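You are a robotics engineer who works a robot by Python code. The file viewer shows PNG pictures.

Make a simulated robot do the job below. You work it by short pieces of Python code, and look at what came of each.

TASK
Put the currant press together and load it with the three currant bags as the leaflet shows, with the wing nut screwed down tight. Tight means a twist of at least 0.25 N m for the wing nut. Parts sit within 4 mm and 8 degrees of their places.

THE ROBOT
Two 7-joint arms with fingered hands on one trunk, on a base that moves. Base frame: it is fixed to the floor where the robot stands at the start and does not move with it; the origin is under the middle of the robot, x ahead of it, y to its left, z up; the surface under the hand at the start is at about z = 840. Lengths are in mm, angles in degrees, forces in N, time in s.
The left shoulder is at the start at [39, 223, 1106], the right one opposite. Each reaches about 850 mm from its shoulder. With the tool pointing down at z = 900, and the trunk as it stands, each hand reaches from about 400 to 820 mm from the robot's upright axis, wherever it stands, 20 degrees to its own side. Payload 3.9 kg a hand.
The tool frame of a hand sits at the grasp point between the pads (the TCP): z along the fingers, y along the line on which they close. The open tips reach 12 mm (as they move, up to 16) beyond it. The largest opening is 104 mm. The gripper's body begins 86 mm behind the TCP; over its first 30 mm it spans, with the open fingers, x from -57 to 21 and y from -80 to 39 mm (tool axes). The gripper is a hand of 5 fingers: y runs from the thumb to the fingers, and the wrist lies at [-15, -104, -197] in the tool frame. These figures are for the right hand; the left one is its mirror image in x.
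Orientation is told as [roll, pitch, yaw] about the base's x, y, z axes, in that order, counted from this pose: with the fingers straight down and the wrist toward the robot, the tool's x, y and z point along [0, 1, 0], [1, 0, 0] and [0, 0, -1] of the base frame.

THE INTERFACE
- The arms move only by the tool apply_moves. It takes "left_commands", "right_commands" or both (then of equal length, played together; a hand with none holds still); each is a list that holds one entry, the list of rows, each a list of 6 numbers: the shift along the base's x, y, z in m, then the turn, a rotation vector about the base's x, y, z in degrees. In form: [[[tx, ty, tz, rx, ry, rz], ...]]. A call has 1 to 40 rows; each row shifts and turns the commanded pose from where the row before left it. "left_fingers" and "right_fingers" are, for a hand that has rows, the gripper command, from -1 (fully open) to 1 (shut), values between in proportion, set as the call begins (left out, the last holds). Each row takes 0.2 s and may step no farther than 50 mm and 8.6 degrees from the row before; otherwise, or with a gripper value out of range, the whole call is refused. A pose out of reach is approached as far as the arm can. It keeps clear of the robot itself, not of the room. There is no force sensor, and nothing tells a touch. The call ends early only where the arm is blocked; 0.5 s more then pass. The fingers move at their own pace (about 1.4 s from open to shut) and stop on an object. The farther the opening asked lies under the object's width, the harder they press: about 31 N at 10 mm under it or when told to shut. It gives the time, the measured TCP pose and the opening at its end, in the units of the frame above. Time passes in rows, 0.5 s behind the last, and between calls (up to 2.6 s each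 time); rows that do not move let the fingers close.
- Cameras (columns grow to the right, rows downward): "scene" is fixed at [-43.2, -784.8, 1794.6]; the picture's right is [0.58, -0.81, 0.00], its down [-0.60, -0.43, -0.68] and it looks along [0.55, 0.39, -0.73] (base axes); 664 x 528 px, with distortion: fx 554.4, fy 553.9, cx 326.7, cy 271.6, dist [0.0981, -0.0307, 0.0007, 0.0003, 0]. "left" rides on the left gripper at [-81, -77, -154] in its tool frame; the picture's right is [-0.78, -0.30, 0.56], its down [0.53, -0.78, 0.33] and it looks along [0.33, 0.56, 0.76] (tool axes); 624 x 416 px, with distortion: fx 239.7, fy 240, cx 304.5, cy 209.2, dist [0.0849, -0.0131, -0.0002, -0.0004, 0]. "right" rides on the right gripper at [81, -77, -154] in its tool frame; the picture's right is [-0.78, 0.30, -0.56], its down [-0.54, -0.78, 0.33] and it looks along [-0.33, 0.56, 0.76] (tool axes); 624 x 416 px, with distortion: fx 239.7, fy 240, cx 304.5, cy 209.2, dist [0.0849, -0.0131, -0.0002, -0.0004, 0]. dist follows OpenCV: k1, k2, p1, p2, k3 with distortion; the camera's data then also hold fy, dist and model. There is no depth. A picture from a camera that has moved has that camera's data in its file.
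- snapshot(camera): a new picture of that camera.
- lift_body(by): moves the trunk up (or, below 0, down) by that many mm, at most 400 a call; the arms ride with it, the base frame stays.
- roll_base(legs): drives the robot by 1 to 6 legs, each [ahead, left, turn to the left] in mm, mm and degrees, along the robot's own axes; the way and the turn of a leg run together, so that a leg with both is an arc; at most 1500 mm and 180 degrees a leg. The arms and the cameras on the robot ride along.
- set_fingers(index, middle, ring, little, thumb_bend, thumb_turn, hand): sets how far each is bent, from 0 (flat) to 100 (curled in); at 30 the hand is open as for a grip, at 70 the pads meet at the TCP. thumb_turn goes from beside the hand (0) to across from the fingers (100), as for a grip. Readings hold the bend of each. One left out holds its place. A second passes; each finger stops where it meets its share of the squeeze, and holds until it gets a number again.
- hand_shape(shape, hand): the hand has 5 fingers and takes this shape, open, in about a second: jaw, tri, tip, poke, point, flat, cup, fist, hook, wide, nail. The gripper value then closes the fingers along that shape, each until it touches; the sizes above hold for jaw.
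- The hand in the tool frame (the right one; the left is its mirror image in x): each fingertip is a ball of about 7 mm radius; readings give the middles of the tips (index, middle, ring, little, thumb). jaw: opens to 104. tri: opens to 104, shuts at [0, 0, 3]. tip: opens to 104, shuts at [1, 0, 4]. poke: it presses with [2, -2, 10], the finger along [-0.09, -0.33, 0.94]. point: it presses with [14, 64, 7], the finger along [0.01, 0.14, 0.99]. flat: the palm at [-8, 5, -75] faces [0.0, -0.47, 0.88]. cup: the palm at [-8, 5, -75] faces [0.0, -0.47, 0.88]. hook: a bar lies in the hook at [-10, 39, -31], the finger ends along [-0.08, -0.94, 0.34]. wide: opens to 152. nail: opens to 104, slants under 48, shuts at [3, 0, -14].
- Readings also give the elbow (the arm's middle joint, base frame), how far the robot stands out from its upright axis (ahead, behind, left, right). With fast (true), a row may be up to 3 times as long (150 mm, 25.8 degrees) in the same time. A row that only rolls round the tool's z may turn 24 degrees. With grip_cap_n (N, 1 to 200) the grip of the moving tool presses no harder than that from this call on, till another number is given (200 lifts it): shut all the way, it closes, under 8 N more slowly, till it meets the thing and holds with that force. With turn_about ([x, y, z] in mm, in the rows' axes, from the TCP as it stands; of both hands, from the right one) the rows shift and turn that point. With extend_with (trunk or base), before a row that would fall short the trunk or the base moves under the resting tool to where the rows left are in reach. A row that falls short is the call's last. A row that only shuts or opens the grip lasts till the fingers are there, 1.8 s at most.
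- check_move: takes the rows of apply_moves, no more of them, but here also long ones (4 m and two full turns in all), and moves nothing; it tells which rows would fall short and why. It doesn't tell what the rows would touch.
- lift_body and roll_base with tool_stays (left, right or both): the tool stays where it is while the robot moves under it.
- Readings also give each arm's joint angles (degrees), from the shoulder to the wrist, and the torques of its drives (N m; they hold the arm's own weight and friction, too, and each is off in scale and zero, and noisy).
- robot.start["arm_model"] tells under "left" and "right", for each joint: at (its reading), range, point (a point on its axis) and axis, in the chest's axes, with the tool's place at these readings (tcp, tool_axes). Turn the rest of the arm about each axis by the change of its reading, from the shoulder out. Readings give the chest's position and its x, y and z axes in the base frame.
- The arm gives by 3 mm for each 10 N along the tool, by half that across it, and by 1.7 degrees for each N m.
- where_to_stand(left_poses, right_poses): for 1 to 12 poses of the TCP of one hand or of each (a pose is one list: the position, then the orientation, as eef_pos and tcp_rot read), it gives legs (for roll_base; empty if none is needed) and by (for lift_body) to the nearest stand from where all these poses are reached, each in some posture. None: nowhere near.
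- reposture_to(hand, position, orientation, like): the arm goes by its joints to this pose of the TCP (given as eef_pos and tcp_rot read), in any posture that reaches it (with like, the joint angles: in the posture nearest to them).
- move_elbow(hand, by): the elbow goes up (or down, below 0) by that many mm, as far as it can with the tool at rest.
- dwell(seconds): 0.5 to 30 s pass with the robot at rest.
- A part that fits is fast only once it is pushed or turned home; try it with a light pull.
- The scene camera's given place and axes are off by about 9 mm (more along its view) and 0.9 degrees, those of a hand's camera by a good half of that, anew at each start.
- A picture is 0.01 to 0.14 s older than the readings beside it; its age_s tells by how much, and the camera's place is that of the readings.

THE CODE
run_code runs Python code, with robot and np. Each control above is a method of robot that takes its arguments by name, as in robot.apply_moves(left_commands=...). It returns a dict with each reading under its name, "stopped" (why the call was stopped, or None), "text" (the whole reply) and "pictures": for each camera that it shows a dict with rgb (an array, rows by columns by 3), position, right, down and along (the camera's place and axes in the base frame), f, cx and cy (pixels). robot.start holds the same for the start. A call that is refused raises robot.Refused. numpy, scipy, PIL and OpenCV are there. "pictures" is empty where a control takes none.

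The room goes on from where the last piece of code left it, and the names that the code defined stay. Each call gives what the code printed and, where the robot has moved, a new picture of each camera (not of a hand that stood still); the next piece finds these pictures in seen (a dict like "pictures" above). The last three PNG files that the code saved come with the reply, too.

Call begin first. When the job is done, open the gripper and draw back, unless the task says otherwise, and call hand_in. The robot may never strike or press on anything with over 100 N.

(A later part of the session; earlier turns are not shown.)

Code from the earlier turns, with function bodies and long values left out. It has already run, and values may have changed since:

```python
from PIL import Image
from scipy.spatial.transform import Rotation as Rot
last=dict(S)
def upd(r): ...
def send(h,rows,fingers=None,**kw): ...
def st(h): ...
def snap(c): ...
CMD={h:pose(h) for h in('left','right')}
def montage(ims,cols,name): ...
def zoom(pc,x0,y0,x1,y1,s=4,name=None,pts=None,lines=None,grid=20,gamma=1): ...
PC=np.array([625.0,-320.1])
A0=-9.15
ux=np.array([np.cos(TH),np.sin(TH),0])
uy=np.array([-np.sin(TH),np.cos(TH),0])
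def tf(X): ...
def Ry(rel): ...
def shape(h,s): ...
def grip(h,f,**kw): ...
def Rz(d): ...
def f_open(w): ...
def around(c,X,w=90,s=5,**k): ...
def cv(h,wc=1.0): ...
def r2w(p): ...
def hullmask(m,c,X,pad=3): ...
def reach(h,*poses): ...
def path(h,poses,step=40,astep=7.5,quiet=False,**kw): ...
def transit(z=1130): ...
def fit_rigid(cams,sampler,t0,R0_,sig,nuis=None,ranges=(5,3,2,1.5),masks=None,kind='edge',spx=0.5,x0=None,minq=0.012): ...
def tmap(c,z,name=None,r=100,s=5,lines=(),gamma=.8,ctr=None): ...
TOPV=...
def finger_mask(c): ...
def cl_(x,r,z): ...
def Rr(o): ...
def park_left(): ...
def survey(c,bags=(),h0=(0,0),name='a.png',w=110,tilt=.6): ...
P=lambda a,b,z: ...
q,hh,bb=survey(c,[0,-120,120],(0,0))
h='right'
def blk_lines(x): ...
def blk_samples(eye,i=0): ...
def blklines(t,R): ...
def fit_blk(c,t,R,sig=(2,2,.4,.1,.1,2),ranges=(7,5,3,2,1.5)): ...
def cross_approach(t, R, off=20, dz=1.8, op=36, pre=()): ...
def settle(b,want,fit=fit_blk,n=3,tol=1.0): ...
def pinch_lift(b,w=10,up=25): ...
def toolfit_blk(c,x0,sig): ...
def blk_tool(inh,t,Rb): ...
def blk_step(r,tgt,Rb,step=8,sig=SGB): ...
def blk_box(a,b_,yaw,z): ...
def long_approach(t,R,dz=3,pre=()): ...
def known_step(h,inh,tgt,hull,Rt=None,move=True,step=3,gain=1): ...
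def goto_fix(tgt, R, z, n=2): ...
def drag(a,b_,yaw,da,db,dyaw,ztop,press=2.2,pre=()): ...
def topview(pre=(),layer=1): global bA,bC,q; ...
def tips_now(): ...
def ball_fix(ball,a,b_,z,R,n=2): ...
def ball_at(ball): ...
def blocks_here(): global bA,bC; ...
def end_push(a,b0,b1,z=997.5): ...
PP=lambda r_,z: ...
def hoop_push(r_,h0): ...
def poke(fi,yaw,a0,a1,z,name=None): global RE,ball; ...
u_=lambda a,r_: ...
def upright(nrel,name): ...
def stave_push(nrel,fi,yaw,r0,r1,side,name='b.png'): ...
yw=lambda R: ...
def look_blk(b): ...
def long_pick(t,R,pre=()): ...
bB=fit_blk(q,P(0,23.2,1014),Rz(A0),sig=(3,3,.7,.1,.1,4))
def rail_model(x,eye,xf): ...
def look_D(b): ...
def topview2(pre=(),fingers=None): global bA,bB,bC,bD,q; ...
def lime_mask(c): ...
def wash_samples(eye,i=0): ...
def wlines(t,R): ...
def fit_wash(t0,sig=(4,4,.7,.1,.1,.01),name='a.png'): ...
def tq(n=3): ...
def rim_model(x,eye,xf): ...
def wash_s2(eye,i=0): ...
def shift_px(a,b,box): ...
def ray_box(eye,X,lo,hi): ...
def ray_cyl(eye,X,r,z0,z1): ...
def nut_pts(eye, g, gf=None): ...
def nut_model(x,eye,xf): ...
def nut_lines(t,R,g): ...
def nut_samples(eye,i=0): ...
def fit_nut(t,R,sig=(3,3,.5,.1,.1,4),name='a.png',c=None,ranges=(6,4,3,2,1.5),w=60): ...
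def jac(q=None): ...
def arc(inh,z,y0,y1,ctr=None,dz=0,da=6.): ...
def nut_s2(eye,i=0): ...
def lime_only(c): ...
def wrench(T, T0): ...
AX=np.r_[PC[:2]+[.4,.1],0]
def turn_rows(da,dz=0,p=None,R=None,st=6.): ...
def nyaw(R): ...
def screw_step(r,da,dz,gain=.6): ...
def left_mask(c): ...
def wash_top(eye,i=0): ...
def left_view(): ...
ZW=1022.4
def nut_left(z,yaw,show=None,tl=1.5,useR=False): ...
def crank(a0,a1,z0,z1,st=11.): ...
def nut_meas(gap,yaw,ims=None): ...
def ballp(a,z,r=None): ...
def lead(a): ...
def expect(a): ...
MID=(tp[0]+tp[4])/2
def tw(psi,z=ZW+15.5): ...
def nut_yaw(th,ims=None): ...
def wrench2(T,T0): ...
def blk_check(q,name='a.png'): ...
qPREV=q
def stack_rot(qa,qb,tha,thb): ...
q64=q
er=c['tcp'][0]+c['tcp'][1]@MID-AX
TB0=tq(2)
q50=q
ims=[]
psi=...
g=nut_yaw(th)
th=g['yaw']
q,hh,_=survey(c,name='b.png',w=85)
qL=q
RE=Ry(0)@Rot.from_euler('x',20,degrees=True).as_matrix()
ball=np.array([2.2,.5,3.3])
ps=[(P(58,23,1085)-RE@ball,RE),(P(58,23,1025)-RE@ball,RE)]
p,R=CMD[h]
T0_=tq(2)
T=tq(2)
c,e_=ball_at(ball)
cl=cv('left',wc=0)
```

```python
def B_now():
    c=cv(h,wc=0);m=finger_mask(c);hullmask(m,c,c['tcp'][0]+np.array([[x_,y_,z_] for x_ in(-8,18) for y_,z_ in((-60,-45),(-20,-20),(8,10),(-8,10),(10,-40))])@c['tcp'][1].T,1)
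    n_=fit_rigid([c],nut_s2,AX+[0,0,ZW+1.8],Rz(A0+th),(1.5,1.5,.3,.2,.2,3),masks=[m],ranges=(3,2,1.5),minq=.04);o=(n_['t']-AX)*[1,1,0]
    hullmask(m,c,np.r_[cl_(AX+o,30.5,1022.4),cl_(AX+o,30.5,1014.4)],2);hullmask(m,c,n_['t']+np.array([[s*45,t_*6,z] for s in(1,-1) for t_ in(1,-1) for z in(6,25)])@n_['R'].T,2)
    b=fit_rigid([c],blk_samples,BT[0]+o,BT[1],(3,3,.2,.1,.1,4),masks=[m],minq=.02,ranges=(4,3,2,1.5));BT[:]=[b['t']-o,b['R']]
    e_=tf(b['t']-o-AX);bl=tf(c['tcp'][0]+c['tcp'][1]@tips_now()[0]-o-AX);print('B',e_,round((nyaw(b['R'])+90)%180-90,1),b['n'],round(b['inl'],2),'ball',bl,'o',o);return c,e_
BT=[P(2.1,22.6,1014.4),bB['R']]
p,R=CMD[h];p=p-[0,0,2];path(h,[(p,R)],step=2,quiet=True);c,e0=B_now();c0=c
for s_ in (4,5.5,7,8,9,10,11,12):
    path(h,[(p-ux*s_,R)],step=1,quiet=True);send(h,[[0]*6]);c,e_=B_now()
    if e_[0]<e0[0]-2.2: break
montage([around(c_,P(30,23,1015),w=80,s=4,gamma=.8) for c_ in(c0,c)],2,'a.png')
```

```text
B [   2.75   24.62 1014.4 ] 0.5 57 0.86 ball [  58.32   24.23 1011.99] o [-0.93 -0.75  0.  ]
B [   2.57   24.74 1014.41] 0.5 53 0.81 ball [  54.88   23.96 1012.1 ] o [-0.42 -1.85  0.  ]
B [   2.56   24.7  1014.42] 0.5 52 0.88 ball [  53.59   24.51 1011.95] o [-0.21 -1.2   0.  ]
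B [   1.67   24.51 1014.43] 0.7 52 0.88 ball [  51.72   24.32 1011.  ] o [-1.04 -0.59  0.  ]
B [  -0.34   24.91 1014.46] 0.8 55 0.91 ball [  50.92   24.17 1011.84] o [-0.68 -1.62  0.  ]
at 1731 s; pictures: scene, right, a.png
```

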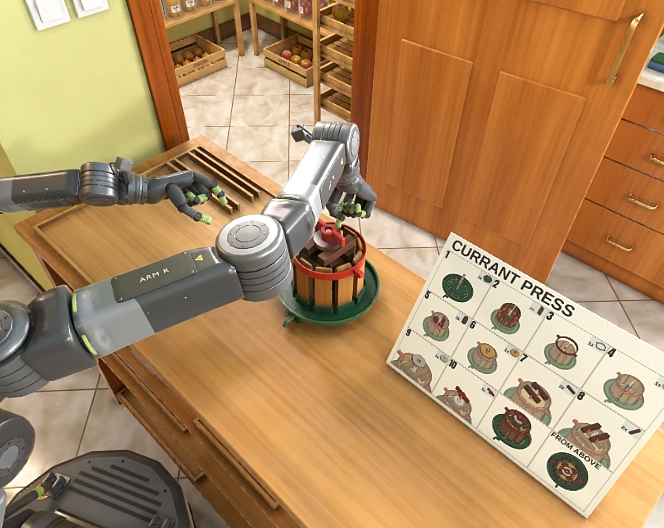

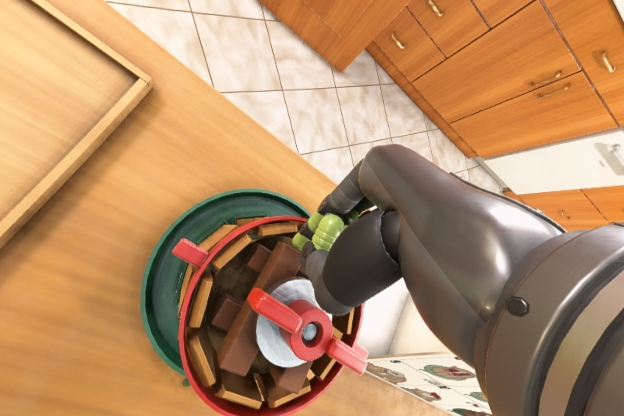

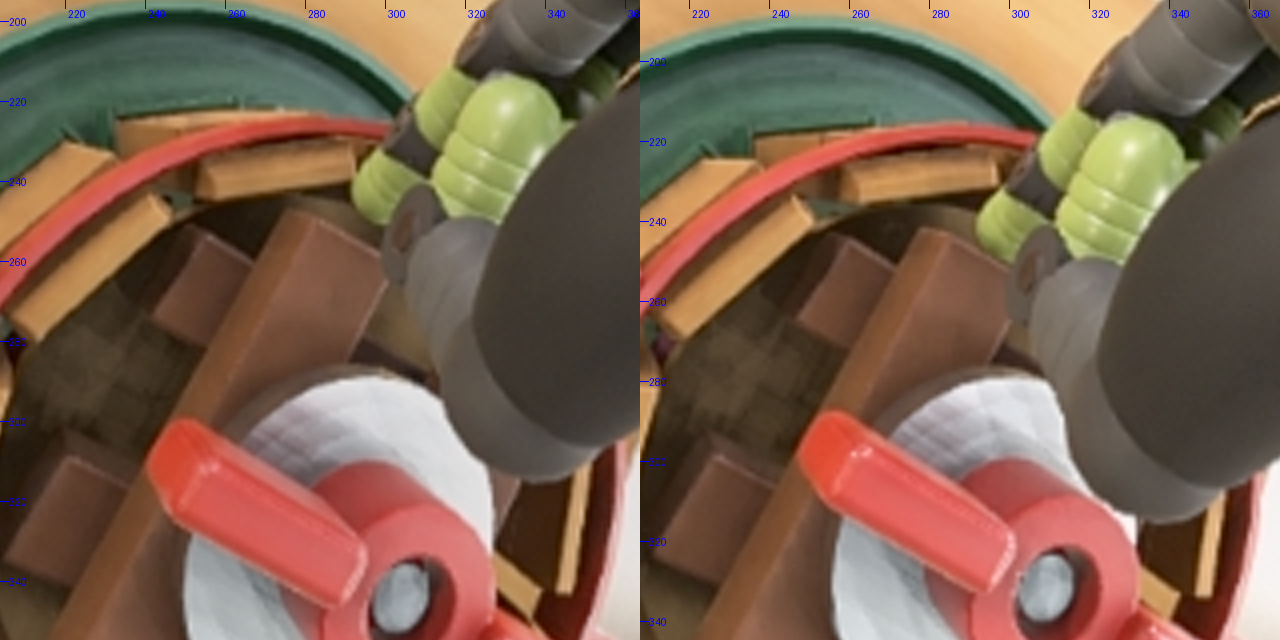

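```python
p,R=CMD[h];path(h,[(p+ux*4+[0,0,1.5],R),(p+ux*5+[0,0,15],R)],step=2,quiet=True);path(h,[(p+ux*5+[0,0,85],R)],step=20,quiet=True)
path(h,[TOPV],step=25);send(h,[[0]*6]*2)
bB['t']=P(-.6,22.8,1014.4)
c=cv(h,wc=0);q,hh,_=survey(c,name='b.png',w=85);blk_check(q);stack_rot(qL,q,th,th);
```

```text
right [ 667.6 -362.5 1109.9] [10.3 14.8  5. ] dev [-1.06  1.85  0.06] [ 0.31 -0.17 -0.08] op 0.0 q [109  55 -98  45 101 -80   3]
  press [ 1.28  0.28 -0.18  0.   -0.01  0.  ] [8, 0] 1.0
hoop [ -0.1   -1.92 990.65] tilt [-1.83  0.15] yaw -93.8 192 0.67
B [  -0.74   22.81 1014.48] yaw 0.4 38 0.89
D [  -0.06  -24.17 1014.7 ] yaw -1.5 65 0.8
staves [-0.06  0.04 -0.14] upper rel [ 0.59 -0.48  0.02] lower rel [ 0.05 -0.09 -0.01]
at 1736 s; pictures: scene, right, b.png, a.png
```

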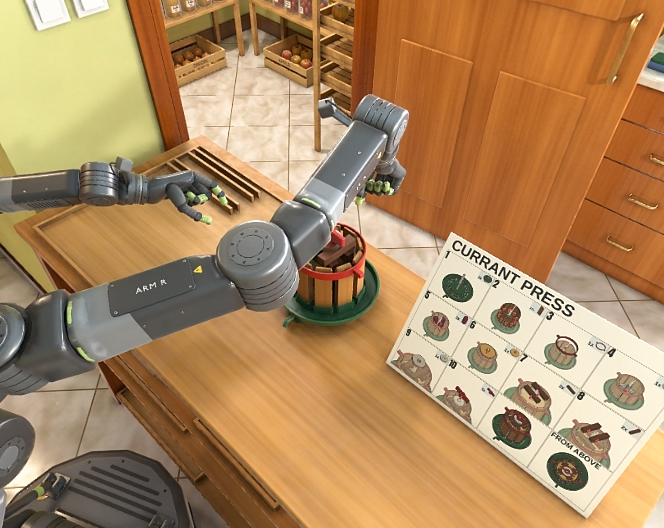

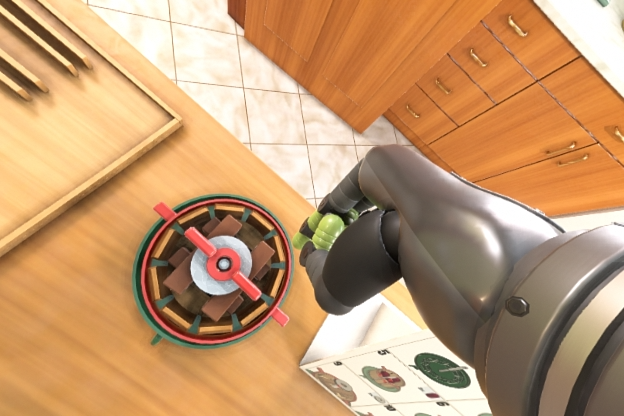

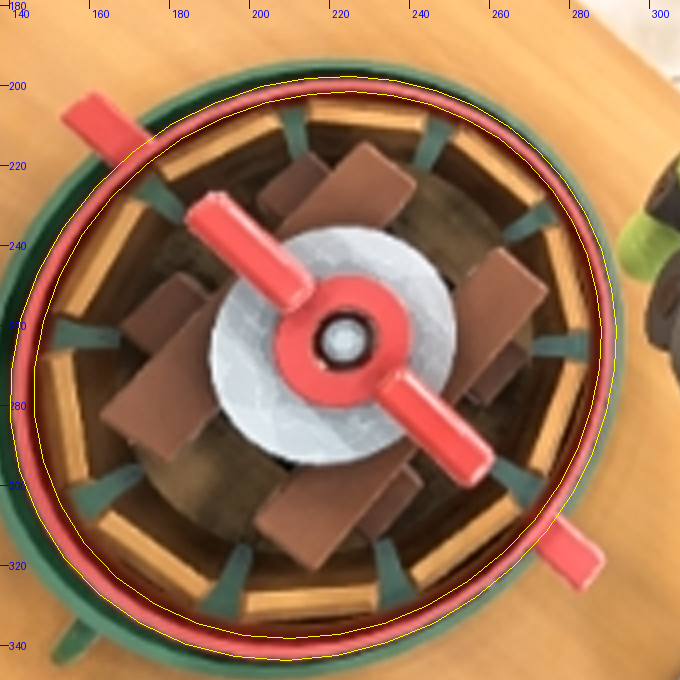

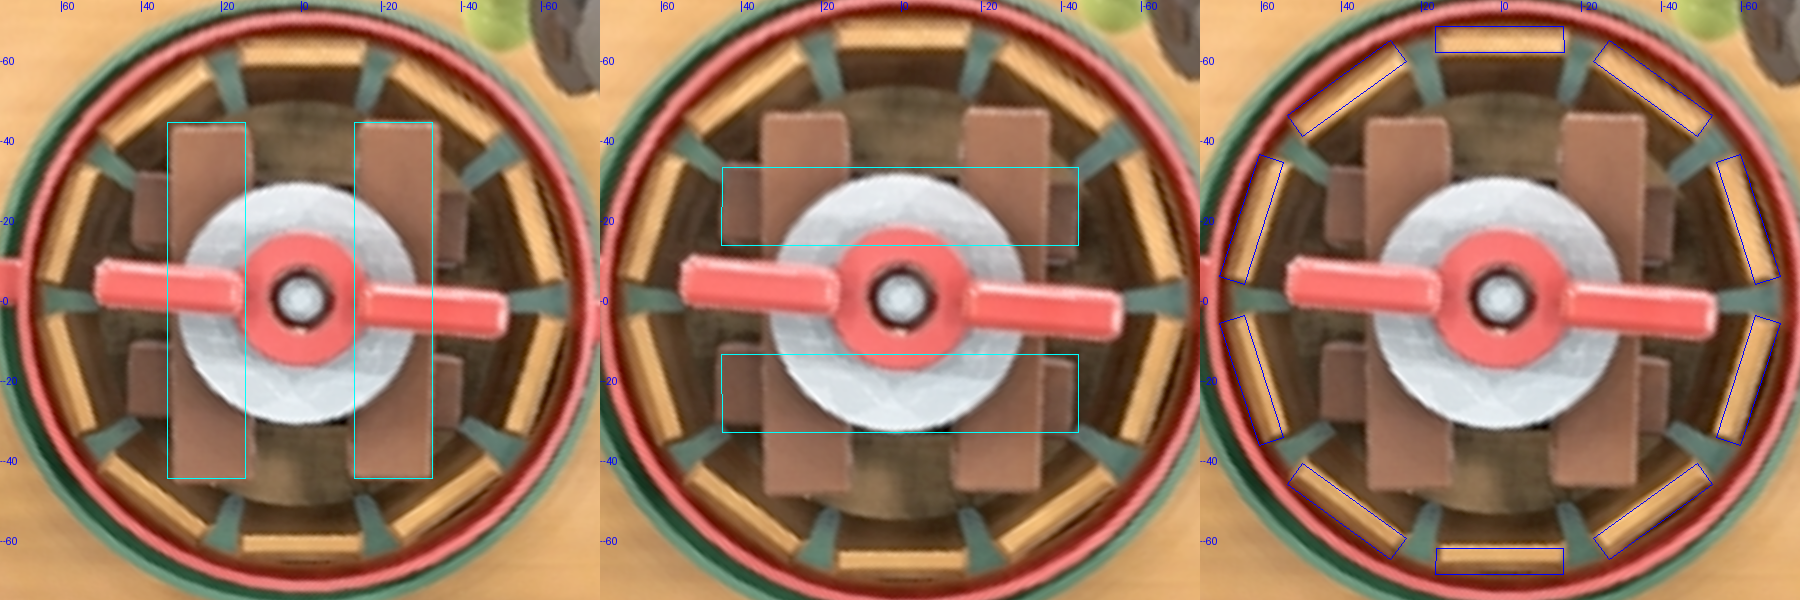

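```python
qN=q;zc=ZW+1+16.5
path(h,[ballp(-50,1090)],step=25,quiet=True);upd(robot.move_elbow(hand=h,by=-30));path(h,[ballp(-50,zc)],step=10);crank(-50,-160,zc,zc-.6,st=9)
g=nut_meas(1.4,-180);th=g['yaw']+180
crank(-160,-148,zc-.6,zc);path(h,[ballp(-148,1095)],step=12,quiet=True)
psi=th+36;path(h,[(P(0,0,1100),Ry(psi))],step=25,quiet=True);shape(h,'tip');grip(h,f_open(54));send(h,[[0]*6]);tp=tips_now();print(tp[[0,4]],MID)
path(h,[tw(psi,1063)],step=12,quiet=True);send(h,[[0]*6]*2);c=cv(h,wc=0);print(tf(c['tcp'][0]+c['tcp'][1]@MID-AX))
path(h,[tw(psi)],step=5);ims=[];g=nut_yaw(th,ims);th=g['yaw'];print(th,g['psi']);TT=[]
for p1 in (10,-5,-15,-25,-33,-39,-43):
    path(h,[tw(p_) for p_ in np.linspace(psi,p1,int(np.ceil((psi-p1)/3))+1)[1:]],astep=3.5,quiet=True);psi=p1;T=tq(3);g=nut_yaw(psi-19,ims);th=g['yaw'];TT.append((psi,th,T,jac()[0]))
    print(psi,'hand',round(g['psi'],1),'nut',round(th,1),round(g['inl'],2),T,tips_now()[[0,4]].ravel())
    if g['psi']-th<10 or th<-58.5: break
montage(ims[-3:],3,'a.png')
```

```text
right [ 638.3 -348.  1042.8] [  0.1  -0.1 -14. ] dev [-2.41  1.36 -0.6 ] [ 0.07 -0.12  0.15] op 0.0 q [ 94  71 -86  88  64 -71  48]
  gap 1.76 yaw -180.8 207 0.7 woff [ 0.28  0.62 -0.93] ball ang -161.8 r 32.7 z 18.0 tip [1.8 1.6 3.1] dev [-1.78  1.21  2.1 ]
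right opening 52.8 bend [49.0, 93.0, 95.0, 96.0, 51.0, 100.0] tips [[0.3, 34.1, 4.4], [-9.0, -4.7, -47.1], [-24.7, -7.4, -54.9], [-35.8, -7.6, -61.9], [-0.5, -34.7, 3.7]]
[[  0.3  34.1   4.4]
 [ -0.5 -34.7   3.7]] [-0.5  -0.2   3.45]
[  -0.72    1.86 1064.31]
right [ 624.3 -317.6 1042.5] [ 0.3 -0.4 26.3] dev [-1.06  1.86  1.15] [ 0.45 -0.23  0.3 ] op 52.5 q [ 87  74 -77  84  89 -62  -2]
  press [ 0.99  0.02 -0.19  0.02 -0.01  0.  ] [29, 32] 1.0 hoop off [ 0.04 -1.62 -0.35]
-1.579576760456007 35.392010798499356
  press [-0.04 -0.9  -0.42  0.04 -0.01  0.  ] [36, 41] 0.99 hoop off [ 0.04 -2.28 -0.76]
10 hand 10.4 nut -10.2 0.79 [ 7.68 -0.07 10.21  0.99 -0.26  1.12  0.12] [  0.3  34.1   4.4   0.3 -35.2   3.3]
  press [-0.75  0.25 -0.04  0.03  0.01 -0.  ] [23, 45] 0.96 hoop off [-0.11 -2.32 -0.54]
-5 hand -4.6 nut -22.5 0.74 [ 8.39  0.91 10.03 -0.34 -0.75  0.37  0.09] [  0.5  31.1   4.3  -1.9 -33.9   2.2]
  press [-0.85 -0.08 -0.05  0.03 -0.01 -0.  ] [29, 46] 0.97 hoop off [-0.16 -2.37 -0.68]
-15 hand -14.4 nut -31.6 0.73 [ 8.01  0.73  9.2  -1.2  -0.82 -0.43  0.09] [  0.8  31.7   4.   -1.9 -33.9   2.2]
  press [-1.03 -0.65  0.12  0.03 -0.01 -0.  ] [31, 46] 0.97 hoop off [-0.23 -2.26 -0.64]
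-25 hand -24.6 nut -40.2 0.73 [ 8.43  0.87  8.73 -0.98 -0.76 -0.68  0.15] [  0.8  31.7   4.   -3.  -34.    3.1]
  press [-0.93 -0.03 -0.12  0.02 -0.01 -0.  ] [34, 45] 0.99 hoop off [-0.22 -2.09 -0.69]
-33 hand -32.3 nut -56.3 0.85 [ 8.49  1.04  8.6  -1.3  -0.82 -0.86  0.17] [  0.8  31.7   4.   -3.2 -34.4   2.3]
  press [-0.45 -0.22 -0.45  0.03 -0.02  0.  ] [29, 46] 1.0 hoop off [-0.43 -2.18 -0.85]
-39 hand -38.3 nut -62.0 0.82 [ 9.12  0.8   8.73 -1.31 -0.73 -1.47  0.16] [  2.1  32.2   3.3  -3.  -33.7   2.5]
at 1768 s; pictures: scene, right, a.png
```

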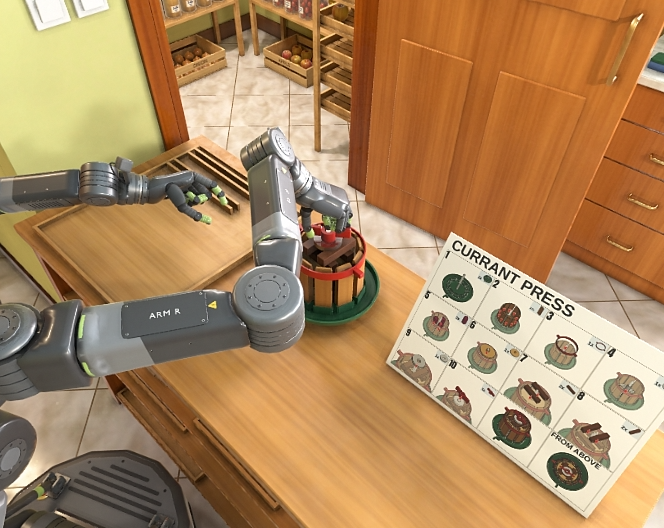

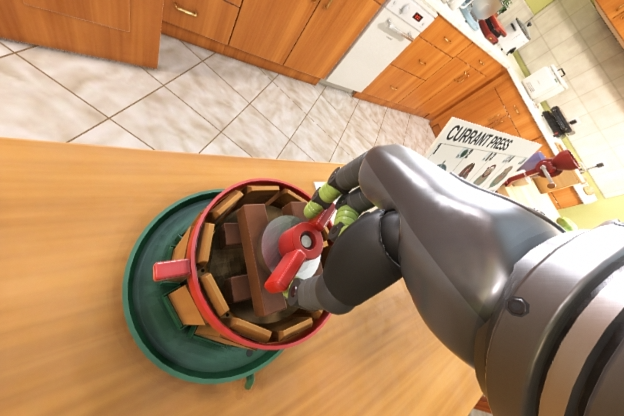

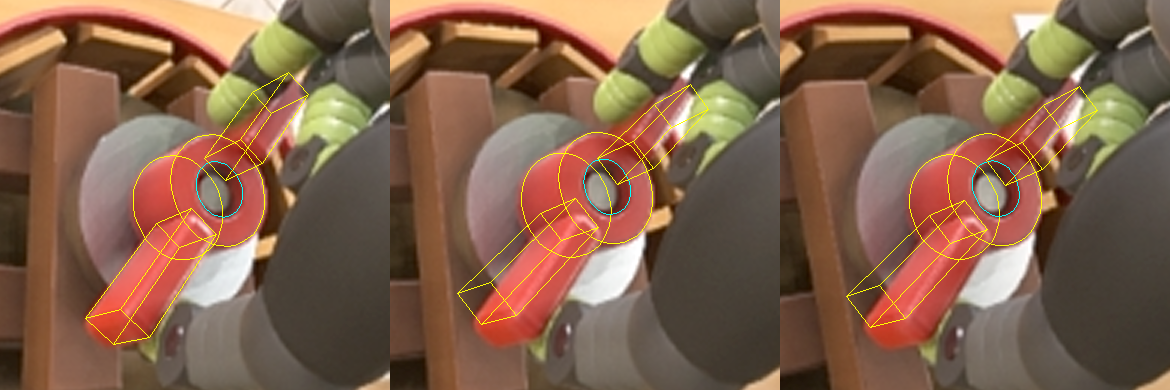

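```python
ims=[];g=nut_yaw(psi-13,ims);th=g['yaw'];print('nut',th,g['psi'],g['inl'])
for p1 in (-43,-47,-49):
    path(h,[tw(p1)],astep=2,quiet=True);d_=p1-psi;psi=p1;T=tq(3);g=nut_yaw(th+d_,ims);th=g['yaw']
    print(psi,'hand',round(g['psi'],1),'nut',round(th,1),round(g['inl'],2),T,tips_now()[[0,4]].ravel())
    if g['psi']-th<9 or th<-59: break
T1=(tq(3)+T)/2
path(h,[tw(psi+14)],astep=3,quiet=True);g=nut_yaw(th,ims);th=g['yaw'];print('nut',th)
path(h,[tw(psi+14,ZW+50)],step=8,quiet=True);path(h,[tw(psi,ZW+50)],astep=2,quiet=True);T0b=tq(6);print(T1,T0b,wrench2(T1,T0b),sep='\n')
montage(ims[-4:],4,'c.png')
path(h,[(P(0,0,1100),Ry(-5))],step=25,quiet=True);shape(h,'poke');path(h,[TOPV],step=25);send(h,[[0]*6]*2)
c=cv(h,wc=0);q,hh,_=survey(c,name='b.png',w=85);blk_check(q);stack_rot(qN,q,85.7,th);g=nut_meas(1,th)
```

```text
press [-0.45 -0.22 -0.45  0.03 -0.02  0.  ] [29, 43] 1.0 hoop off [-0.41 -2.13 -0.82]
nut -52.6621553317122 -38.285625654642715 0.8494623655913979
  press [-0.57  0.02 -0.34  0.03 -0.01  0.  ] [30, 46] 1.0 hoop off [-0.47 -2.27 -0.86]
-43 hand -42.1 nut -55.7 0.88 [ 9.13  1.26  8.52 -1.22 -0.77 -1.56  0.16] [  2.1  32.2   3.3  -4.  -35.    1.7]
  press [-0.57  0.13 -0.26  0.02 -0.02 -0.  ] [31, 45] 0.97 hoop off [-0.47 -2.14 -0.65]
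-47 hand -46.3 nut -59.6 0.81 [ 9.11  0.47  8.61 -0.65 -0.63 -1.48  0.19] [  2.1  32.2   3.3  -4.5 -33.9   2.3]
  press [-0.26  0.04  0.01  0.02 -0.01  0.  ] [30, 46] 0.99 hoop off [-0.26 -2.15 -0.36]
nut -59.10225396832948
[ 9.3   0.45  8.67 -0.68 -0.64 -1.47  0.19]
[ 9.62 -1.11  8.9   0.17 -0.66  0.06  0.06]
[ 5.24  2.28 -1.07  0.03 -0.02  0.45]
right [ 665.6 -362.2 1109.1] [10.3 14.8  5.1] dev [-3.06  2.15 -0.74] [ 0.31 -0.17  0.02] op 0.0 q [ 99  55 -74  46  86 -87   4]
  press [-0.12  0.19 -0.01  0.    0.    0.  ] [13, 0] 1.0
hoop [ -0.04  -1.79 990.65] tilt [-1.78  0.39] yaw -93.8 186 0.78
B [   0.05   22.94 1014.5 ] yaw -1.8 33 0.85
D [  -1.04  -24.25 1014.57] yaw -3.7 41 0.95
staves [-0.01 -0.    0.11] upper rel [-2.19 -0.04  0.02] lower rel [-0.86  0.26  0.07]
  gap 0.11 yaw -60.0 139 0.62 woff [-0.73  1.66 -0.8 ] ball ang -36.0 r 56.7 z 84.2 tip [2.4 0.6 3.6] dev [-2.06  0.75 -0.14]
at 1783 s; pictures: scene, right, c.png, b.png, a.png
```

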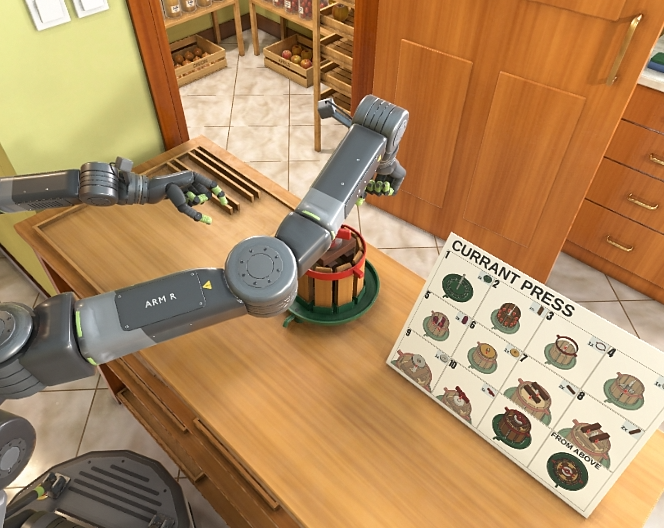

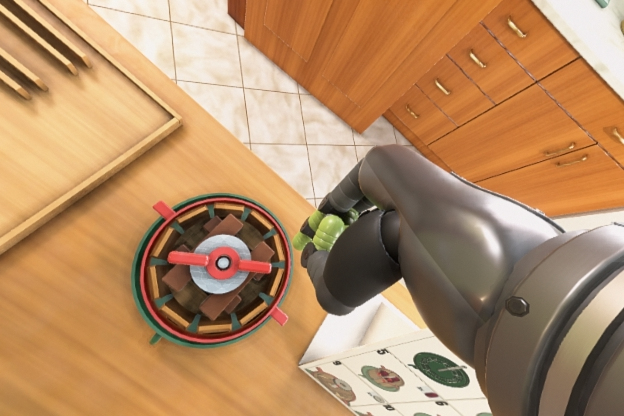

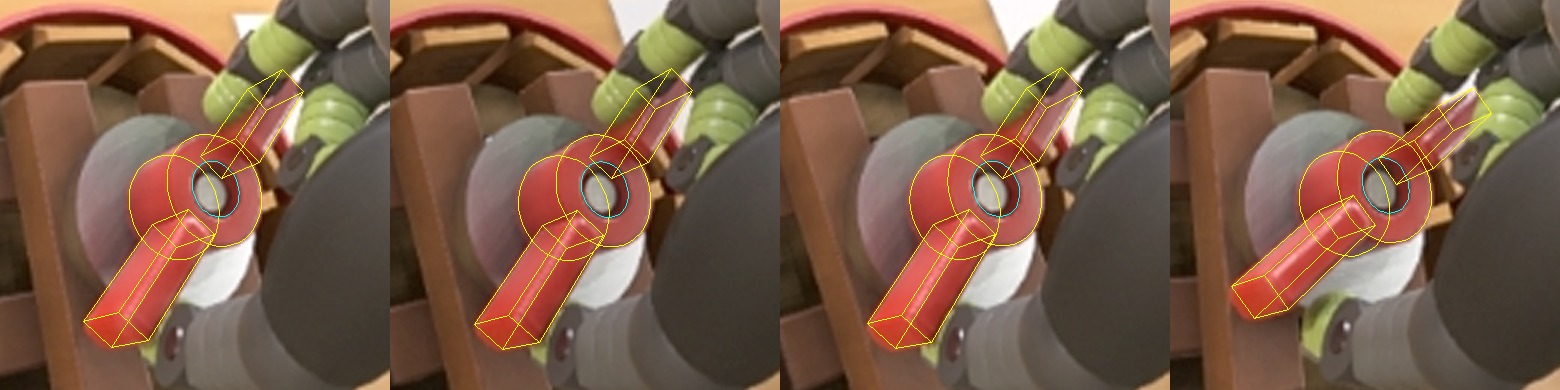

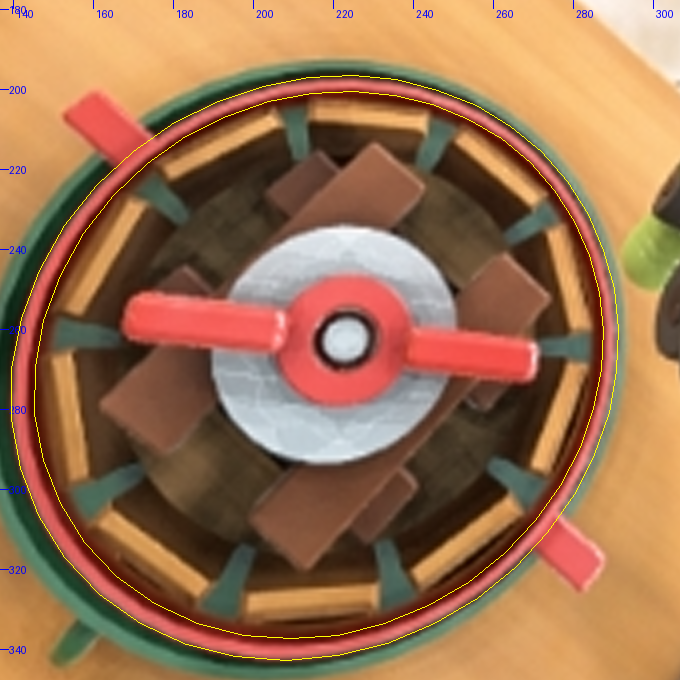

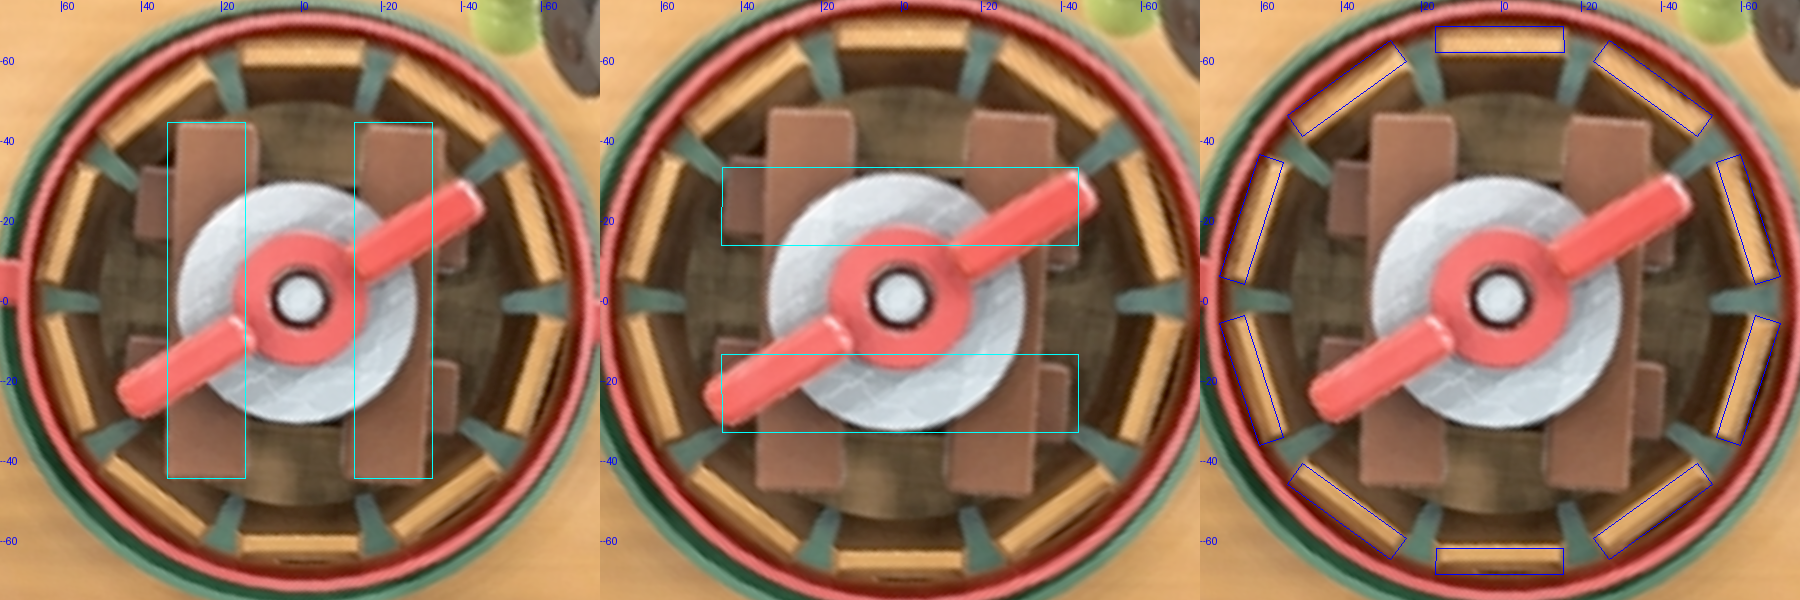

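```python
qF=q
m=finger_mask(q)
for b0 in (P(0,22.9,0),P(-1,-24.3,0)): hullmask(m,q,np.array([b0+ux*x_+uy*y_+[0,0,z_] for x_ in(46,-46) for y_ in(12,-12) for z_ in(994.7,1014.4)]),1)
hullmask(m,q,AX+[0,0,ZW]+np.array([[s*45,t_*6,z] for s in(1,-1) for t_ in(1,-1) for z in(6,25)])@Rz(A0+th).T,1);hullmask(m,q,cl_(AX,30,1022.4),1)
for n_,a_ in(('A',22.6),('C',-22.6)):
    b=fit_rigid([q],blk_samples,P(a_,.5,994.7),Rz(A0+86),(3,3,.3,.1,.1,4),masks=[m],minq=.012,ranges=(3,2,1.5));print(n_,tf(b['t']-np.r_[PC[:2],0]),round(nyaw(b['R'])-90,1),b['n'],round(b['inl'],2))
print([(b.get('e'),tf(b['t']-np.r_[PC[:2],0])) for b in bb if isinstance(b,dict)])
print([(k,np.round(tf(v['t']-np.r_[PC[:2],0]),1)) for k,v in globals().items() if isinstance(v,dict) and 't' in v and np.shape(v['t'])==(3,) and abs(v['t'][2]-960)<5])
montage([tmap(q_,974.5,r=62,s=4.5,gamma=.55) for q_ in (qPREV,qN,qF)],3,'a.png')
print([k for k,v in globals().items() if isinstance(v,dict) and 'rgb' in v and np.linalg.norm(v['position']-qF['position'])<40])
```

```text
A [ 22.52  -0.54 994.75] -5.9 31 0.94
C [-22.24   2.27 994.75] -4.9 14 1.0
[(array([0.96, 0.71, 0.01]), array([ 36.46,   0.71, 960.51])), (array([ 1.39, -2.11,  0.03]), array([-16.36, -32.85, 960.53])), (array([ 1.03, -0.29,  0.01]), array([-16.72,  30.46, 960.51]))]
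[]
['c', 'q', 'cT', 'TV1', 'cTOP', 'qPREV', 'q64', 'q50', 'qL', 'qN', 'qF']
at 1783 s; pictures: a.png
```

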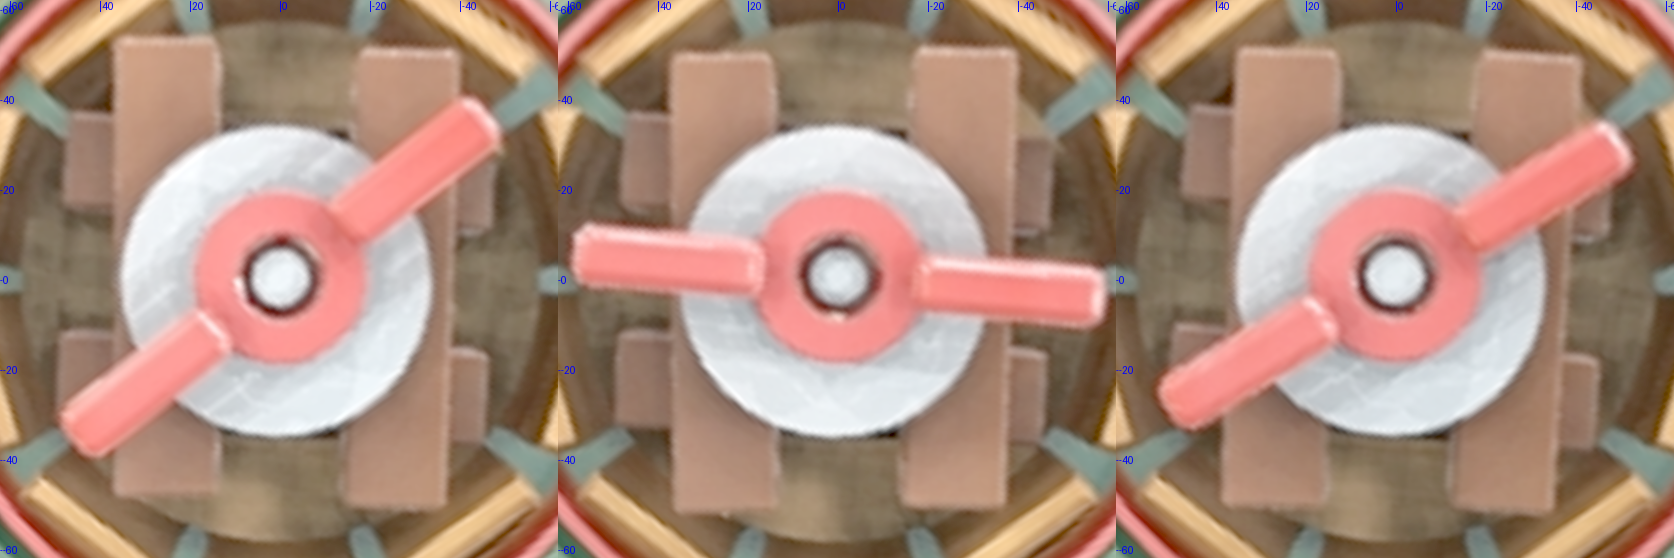

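```python
path(h,[(P(0,0,1125),Ry(-5)),transit(1140)],step=25);shape(h,'jaw');grip(h,-1)
cl=cv('left',wc=0);sc_=snap('scene')
ps=(r2w((520,-205,965)),Rr((-60,-8,-8)))
if reach('left',ps): path('left',[ps],step=15)
send('left',[[0]*6]*2);cl2=cv('left',wc=0)
montage([around(cl,P(0,0,945),w=105,s=3.4,gamma=.85),around(cl2,P(0,0,945),w=105,s=3.4,gamma=.85)],2,'a.png')
around(cl2,P(0,0,1025),w=40,s=9,gamma=1.2,name='b.png');zoom(sc_,260,200,400,340,5,name='c.png');
```

```text
right [ 564.7 -184.5 1139.9] [ -0.1  -0.4 -10.6] dev [-2.33  0.54 -0.1 ] [-0.17 -0.37  0.2 ] op 0.0 q [100  58 -76 106  65 -97  67]
right opening 96.4 bend [32.0, 30.0, 30.0, 33.0, 34.0, 98.0] tips [[5.5, 54.6, 4.1], [-10.9, 58.7, 4.0], [-27.3, 59.5, 0.1], [-42.4, 54.5, -17.9], [-0.6, -59.6, 0.7]]
left [552.2 -73.5 964.1] [-60.   -8.1   6.4] dev [ 1.5  -1.92 -0.9 ] [ 0.01 -0.1   0.2 ] op 40.0 q [ 57   9 -72  82  29 -26  91]
at 1790 s; pictures: scene, right, left, a.png, b.png, c.png
```

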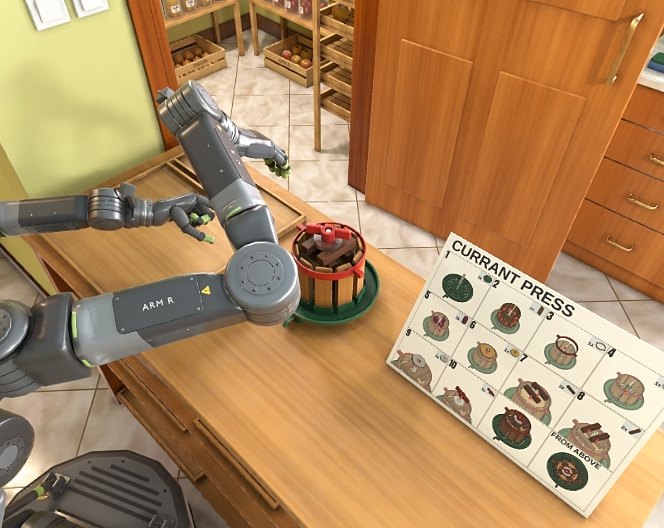

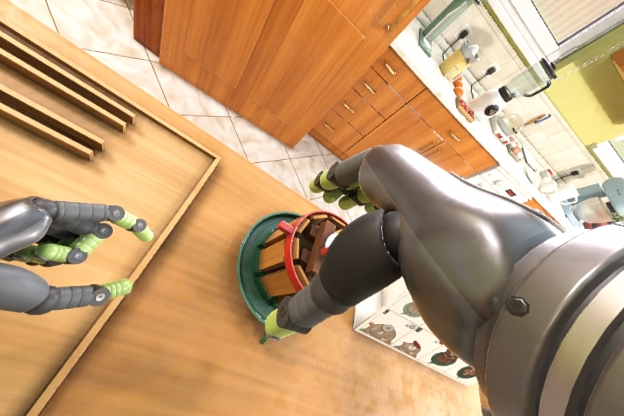

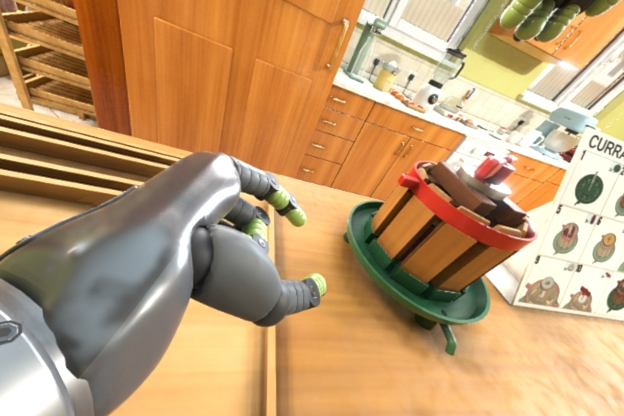

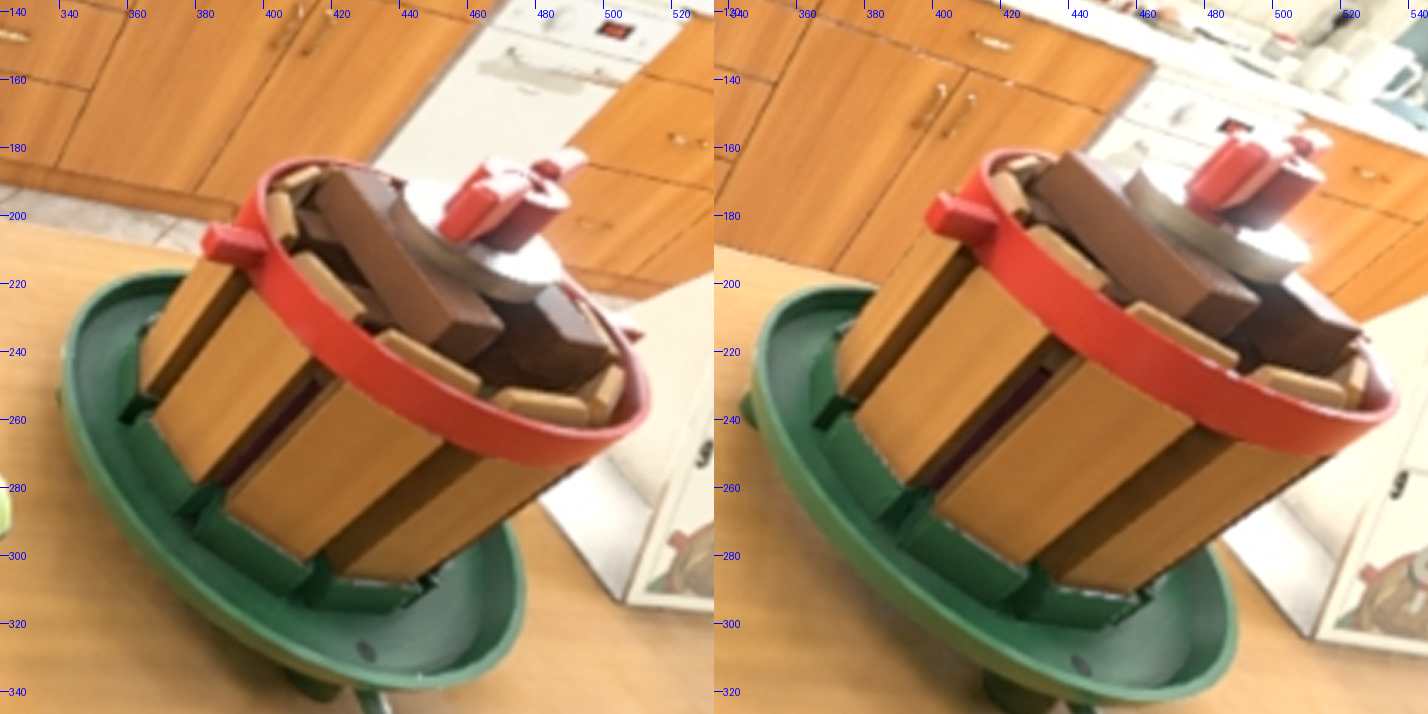

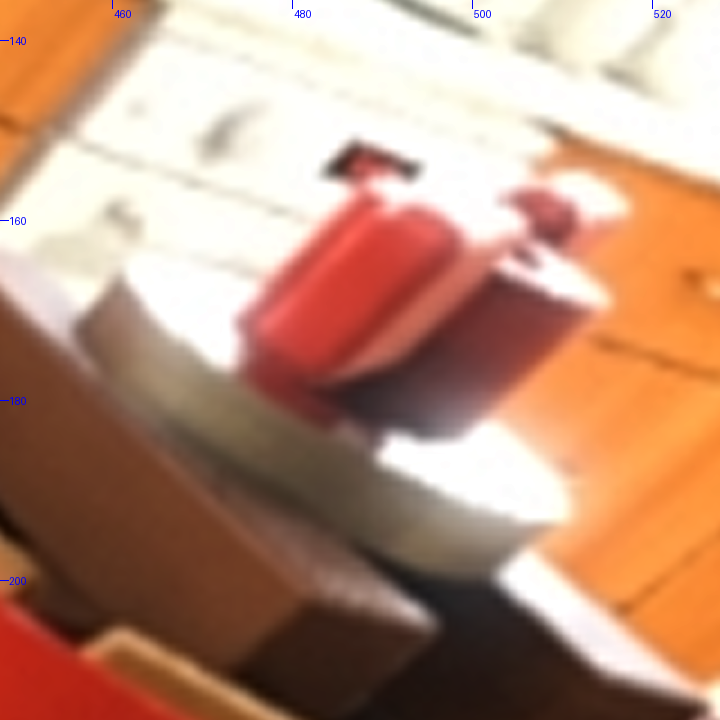

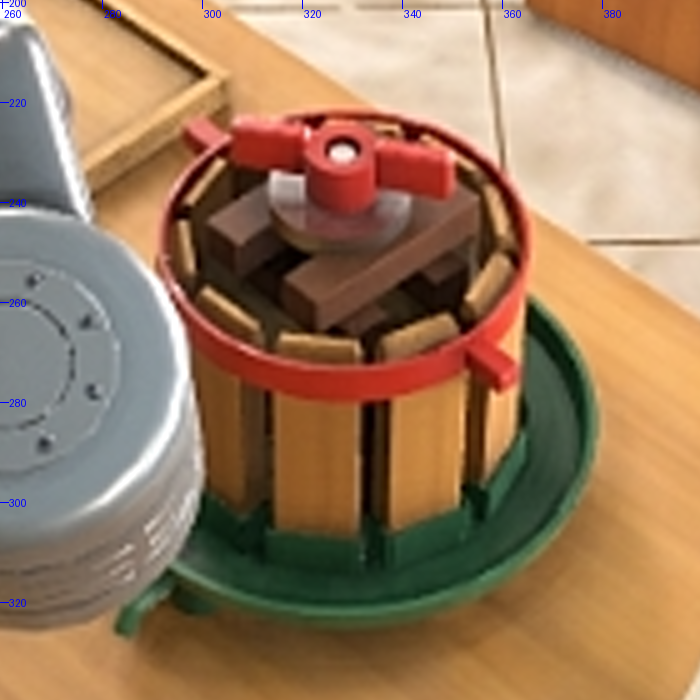

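```python
path('left',[(r2w((500,-140,1080)),Rr((-42,-5,-5)))],step=25,quiet=True);park_left();shape('left','jaw');grip('left',-1)
ps=(r2w([430,-200,1170]),transit()[1])
if reach(h,ps): path(h,[ps],step=25)
upd(robot.dwell(seconds=5));sc2=snap('scene');st('left');st('right')
montage([zoom(s_,260,200,400,340,4) for s_ in(sc_,sc2)],2,'a.png')
Image.fromarray(np.hstack([robot.start['pictures']['scene']['rgb'],sc2['rgb']])).save('b.png')
```

```text
left opening 98.9 bend [30.0, 30.0, 30.0, 30.0, 33.0, 97.0] tips [[-5.9, 59.1, 3.0], [10.5, 58.7, 4.7], [28.4, 60.2, 0.1], [43.3, 56.7, -18.5], [-0.8, -59.9, 2.1]]
right [ 458.   -87.1 1170.8] [  0.2  -0.1 -10.6] dev [-4.22  1.71  0.8 ] [ 0.18 -0.14  0.2 ] op 95.5 q [ 116   47  -84  119   79 -106   91]
left [ 353.2  225.1 1130. ] [-24.9   2.8  14.3] open 98.9 q [ 86.   56.7 -58.2 129.1  78.1 -81.6  79.9] t 1805.3
right [ 458.   -87.1 1170.8] [  0.2  -0.1 -10.6] open 95.5 q [ 116.3   47.   -83.8  118.9   78.8 -106.2   91. ] t 1805.3
at 1805 s; pictures: scene, right, left, a.png, b.png
```

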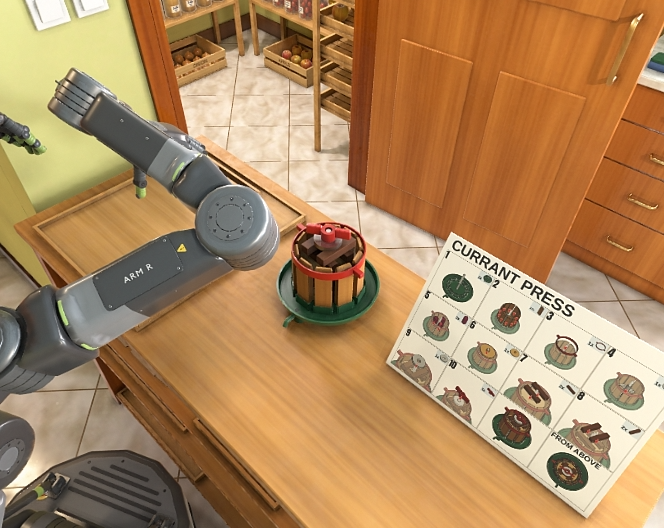

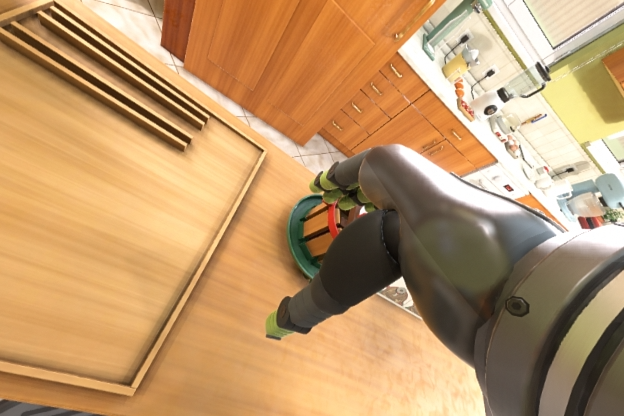

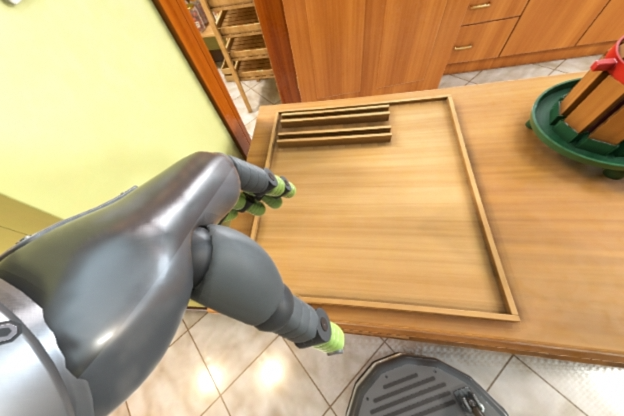

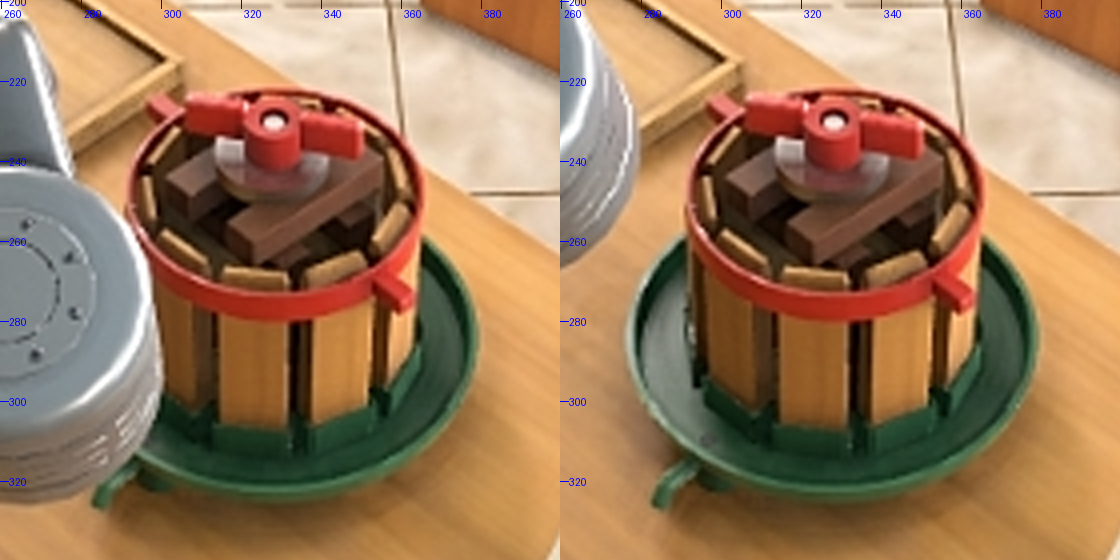

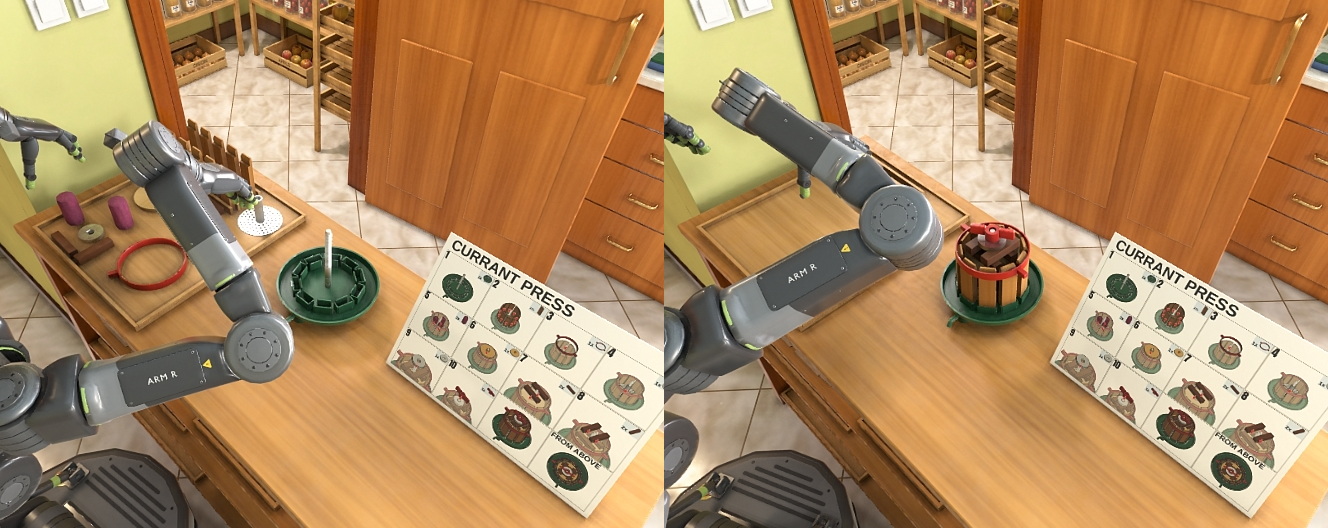

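Request:
hand_in()

```text
Handed in.
```

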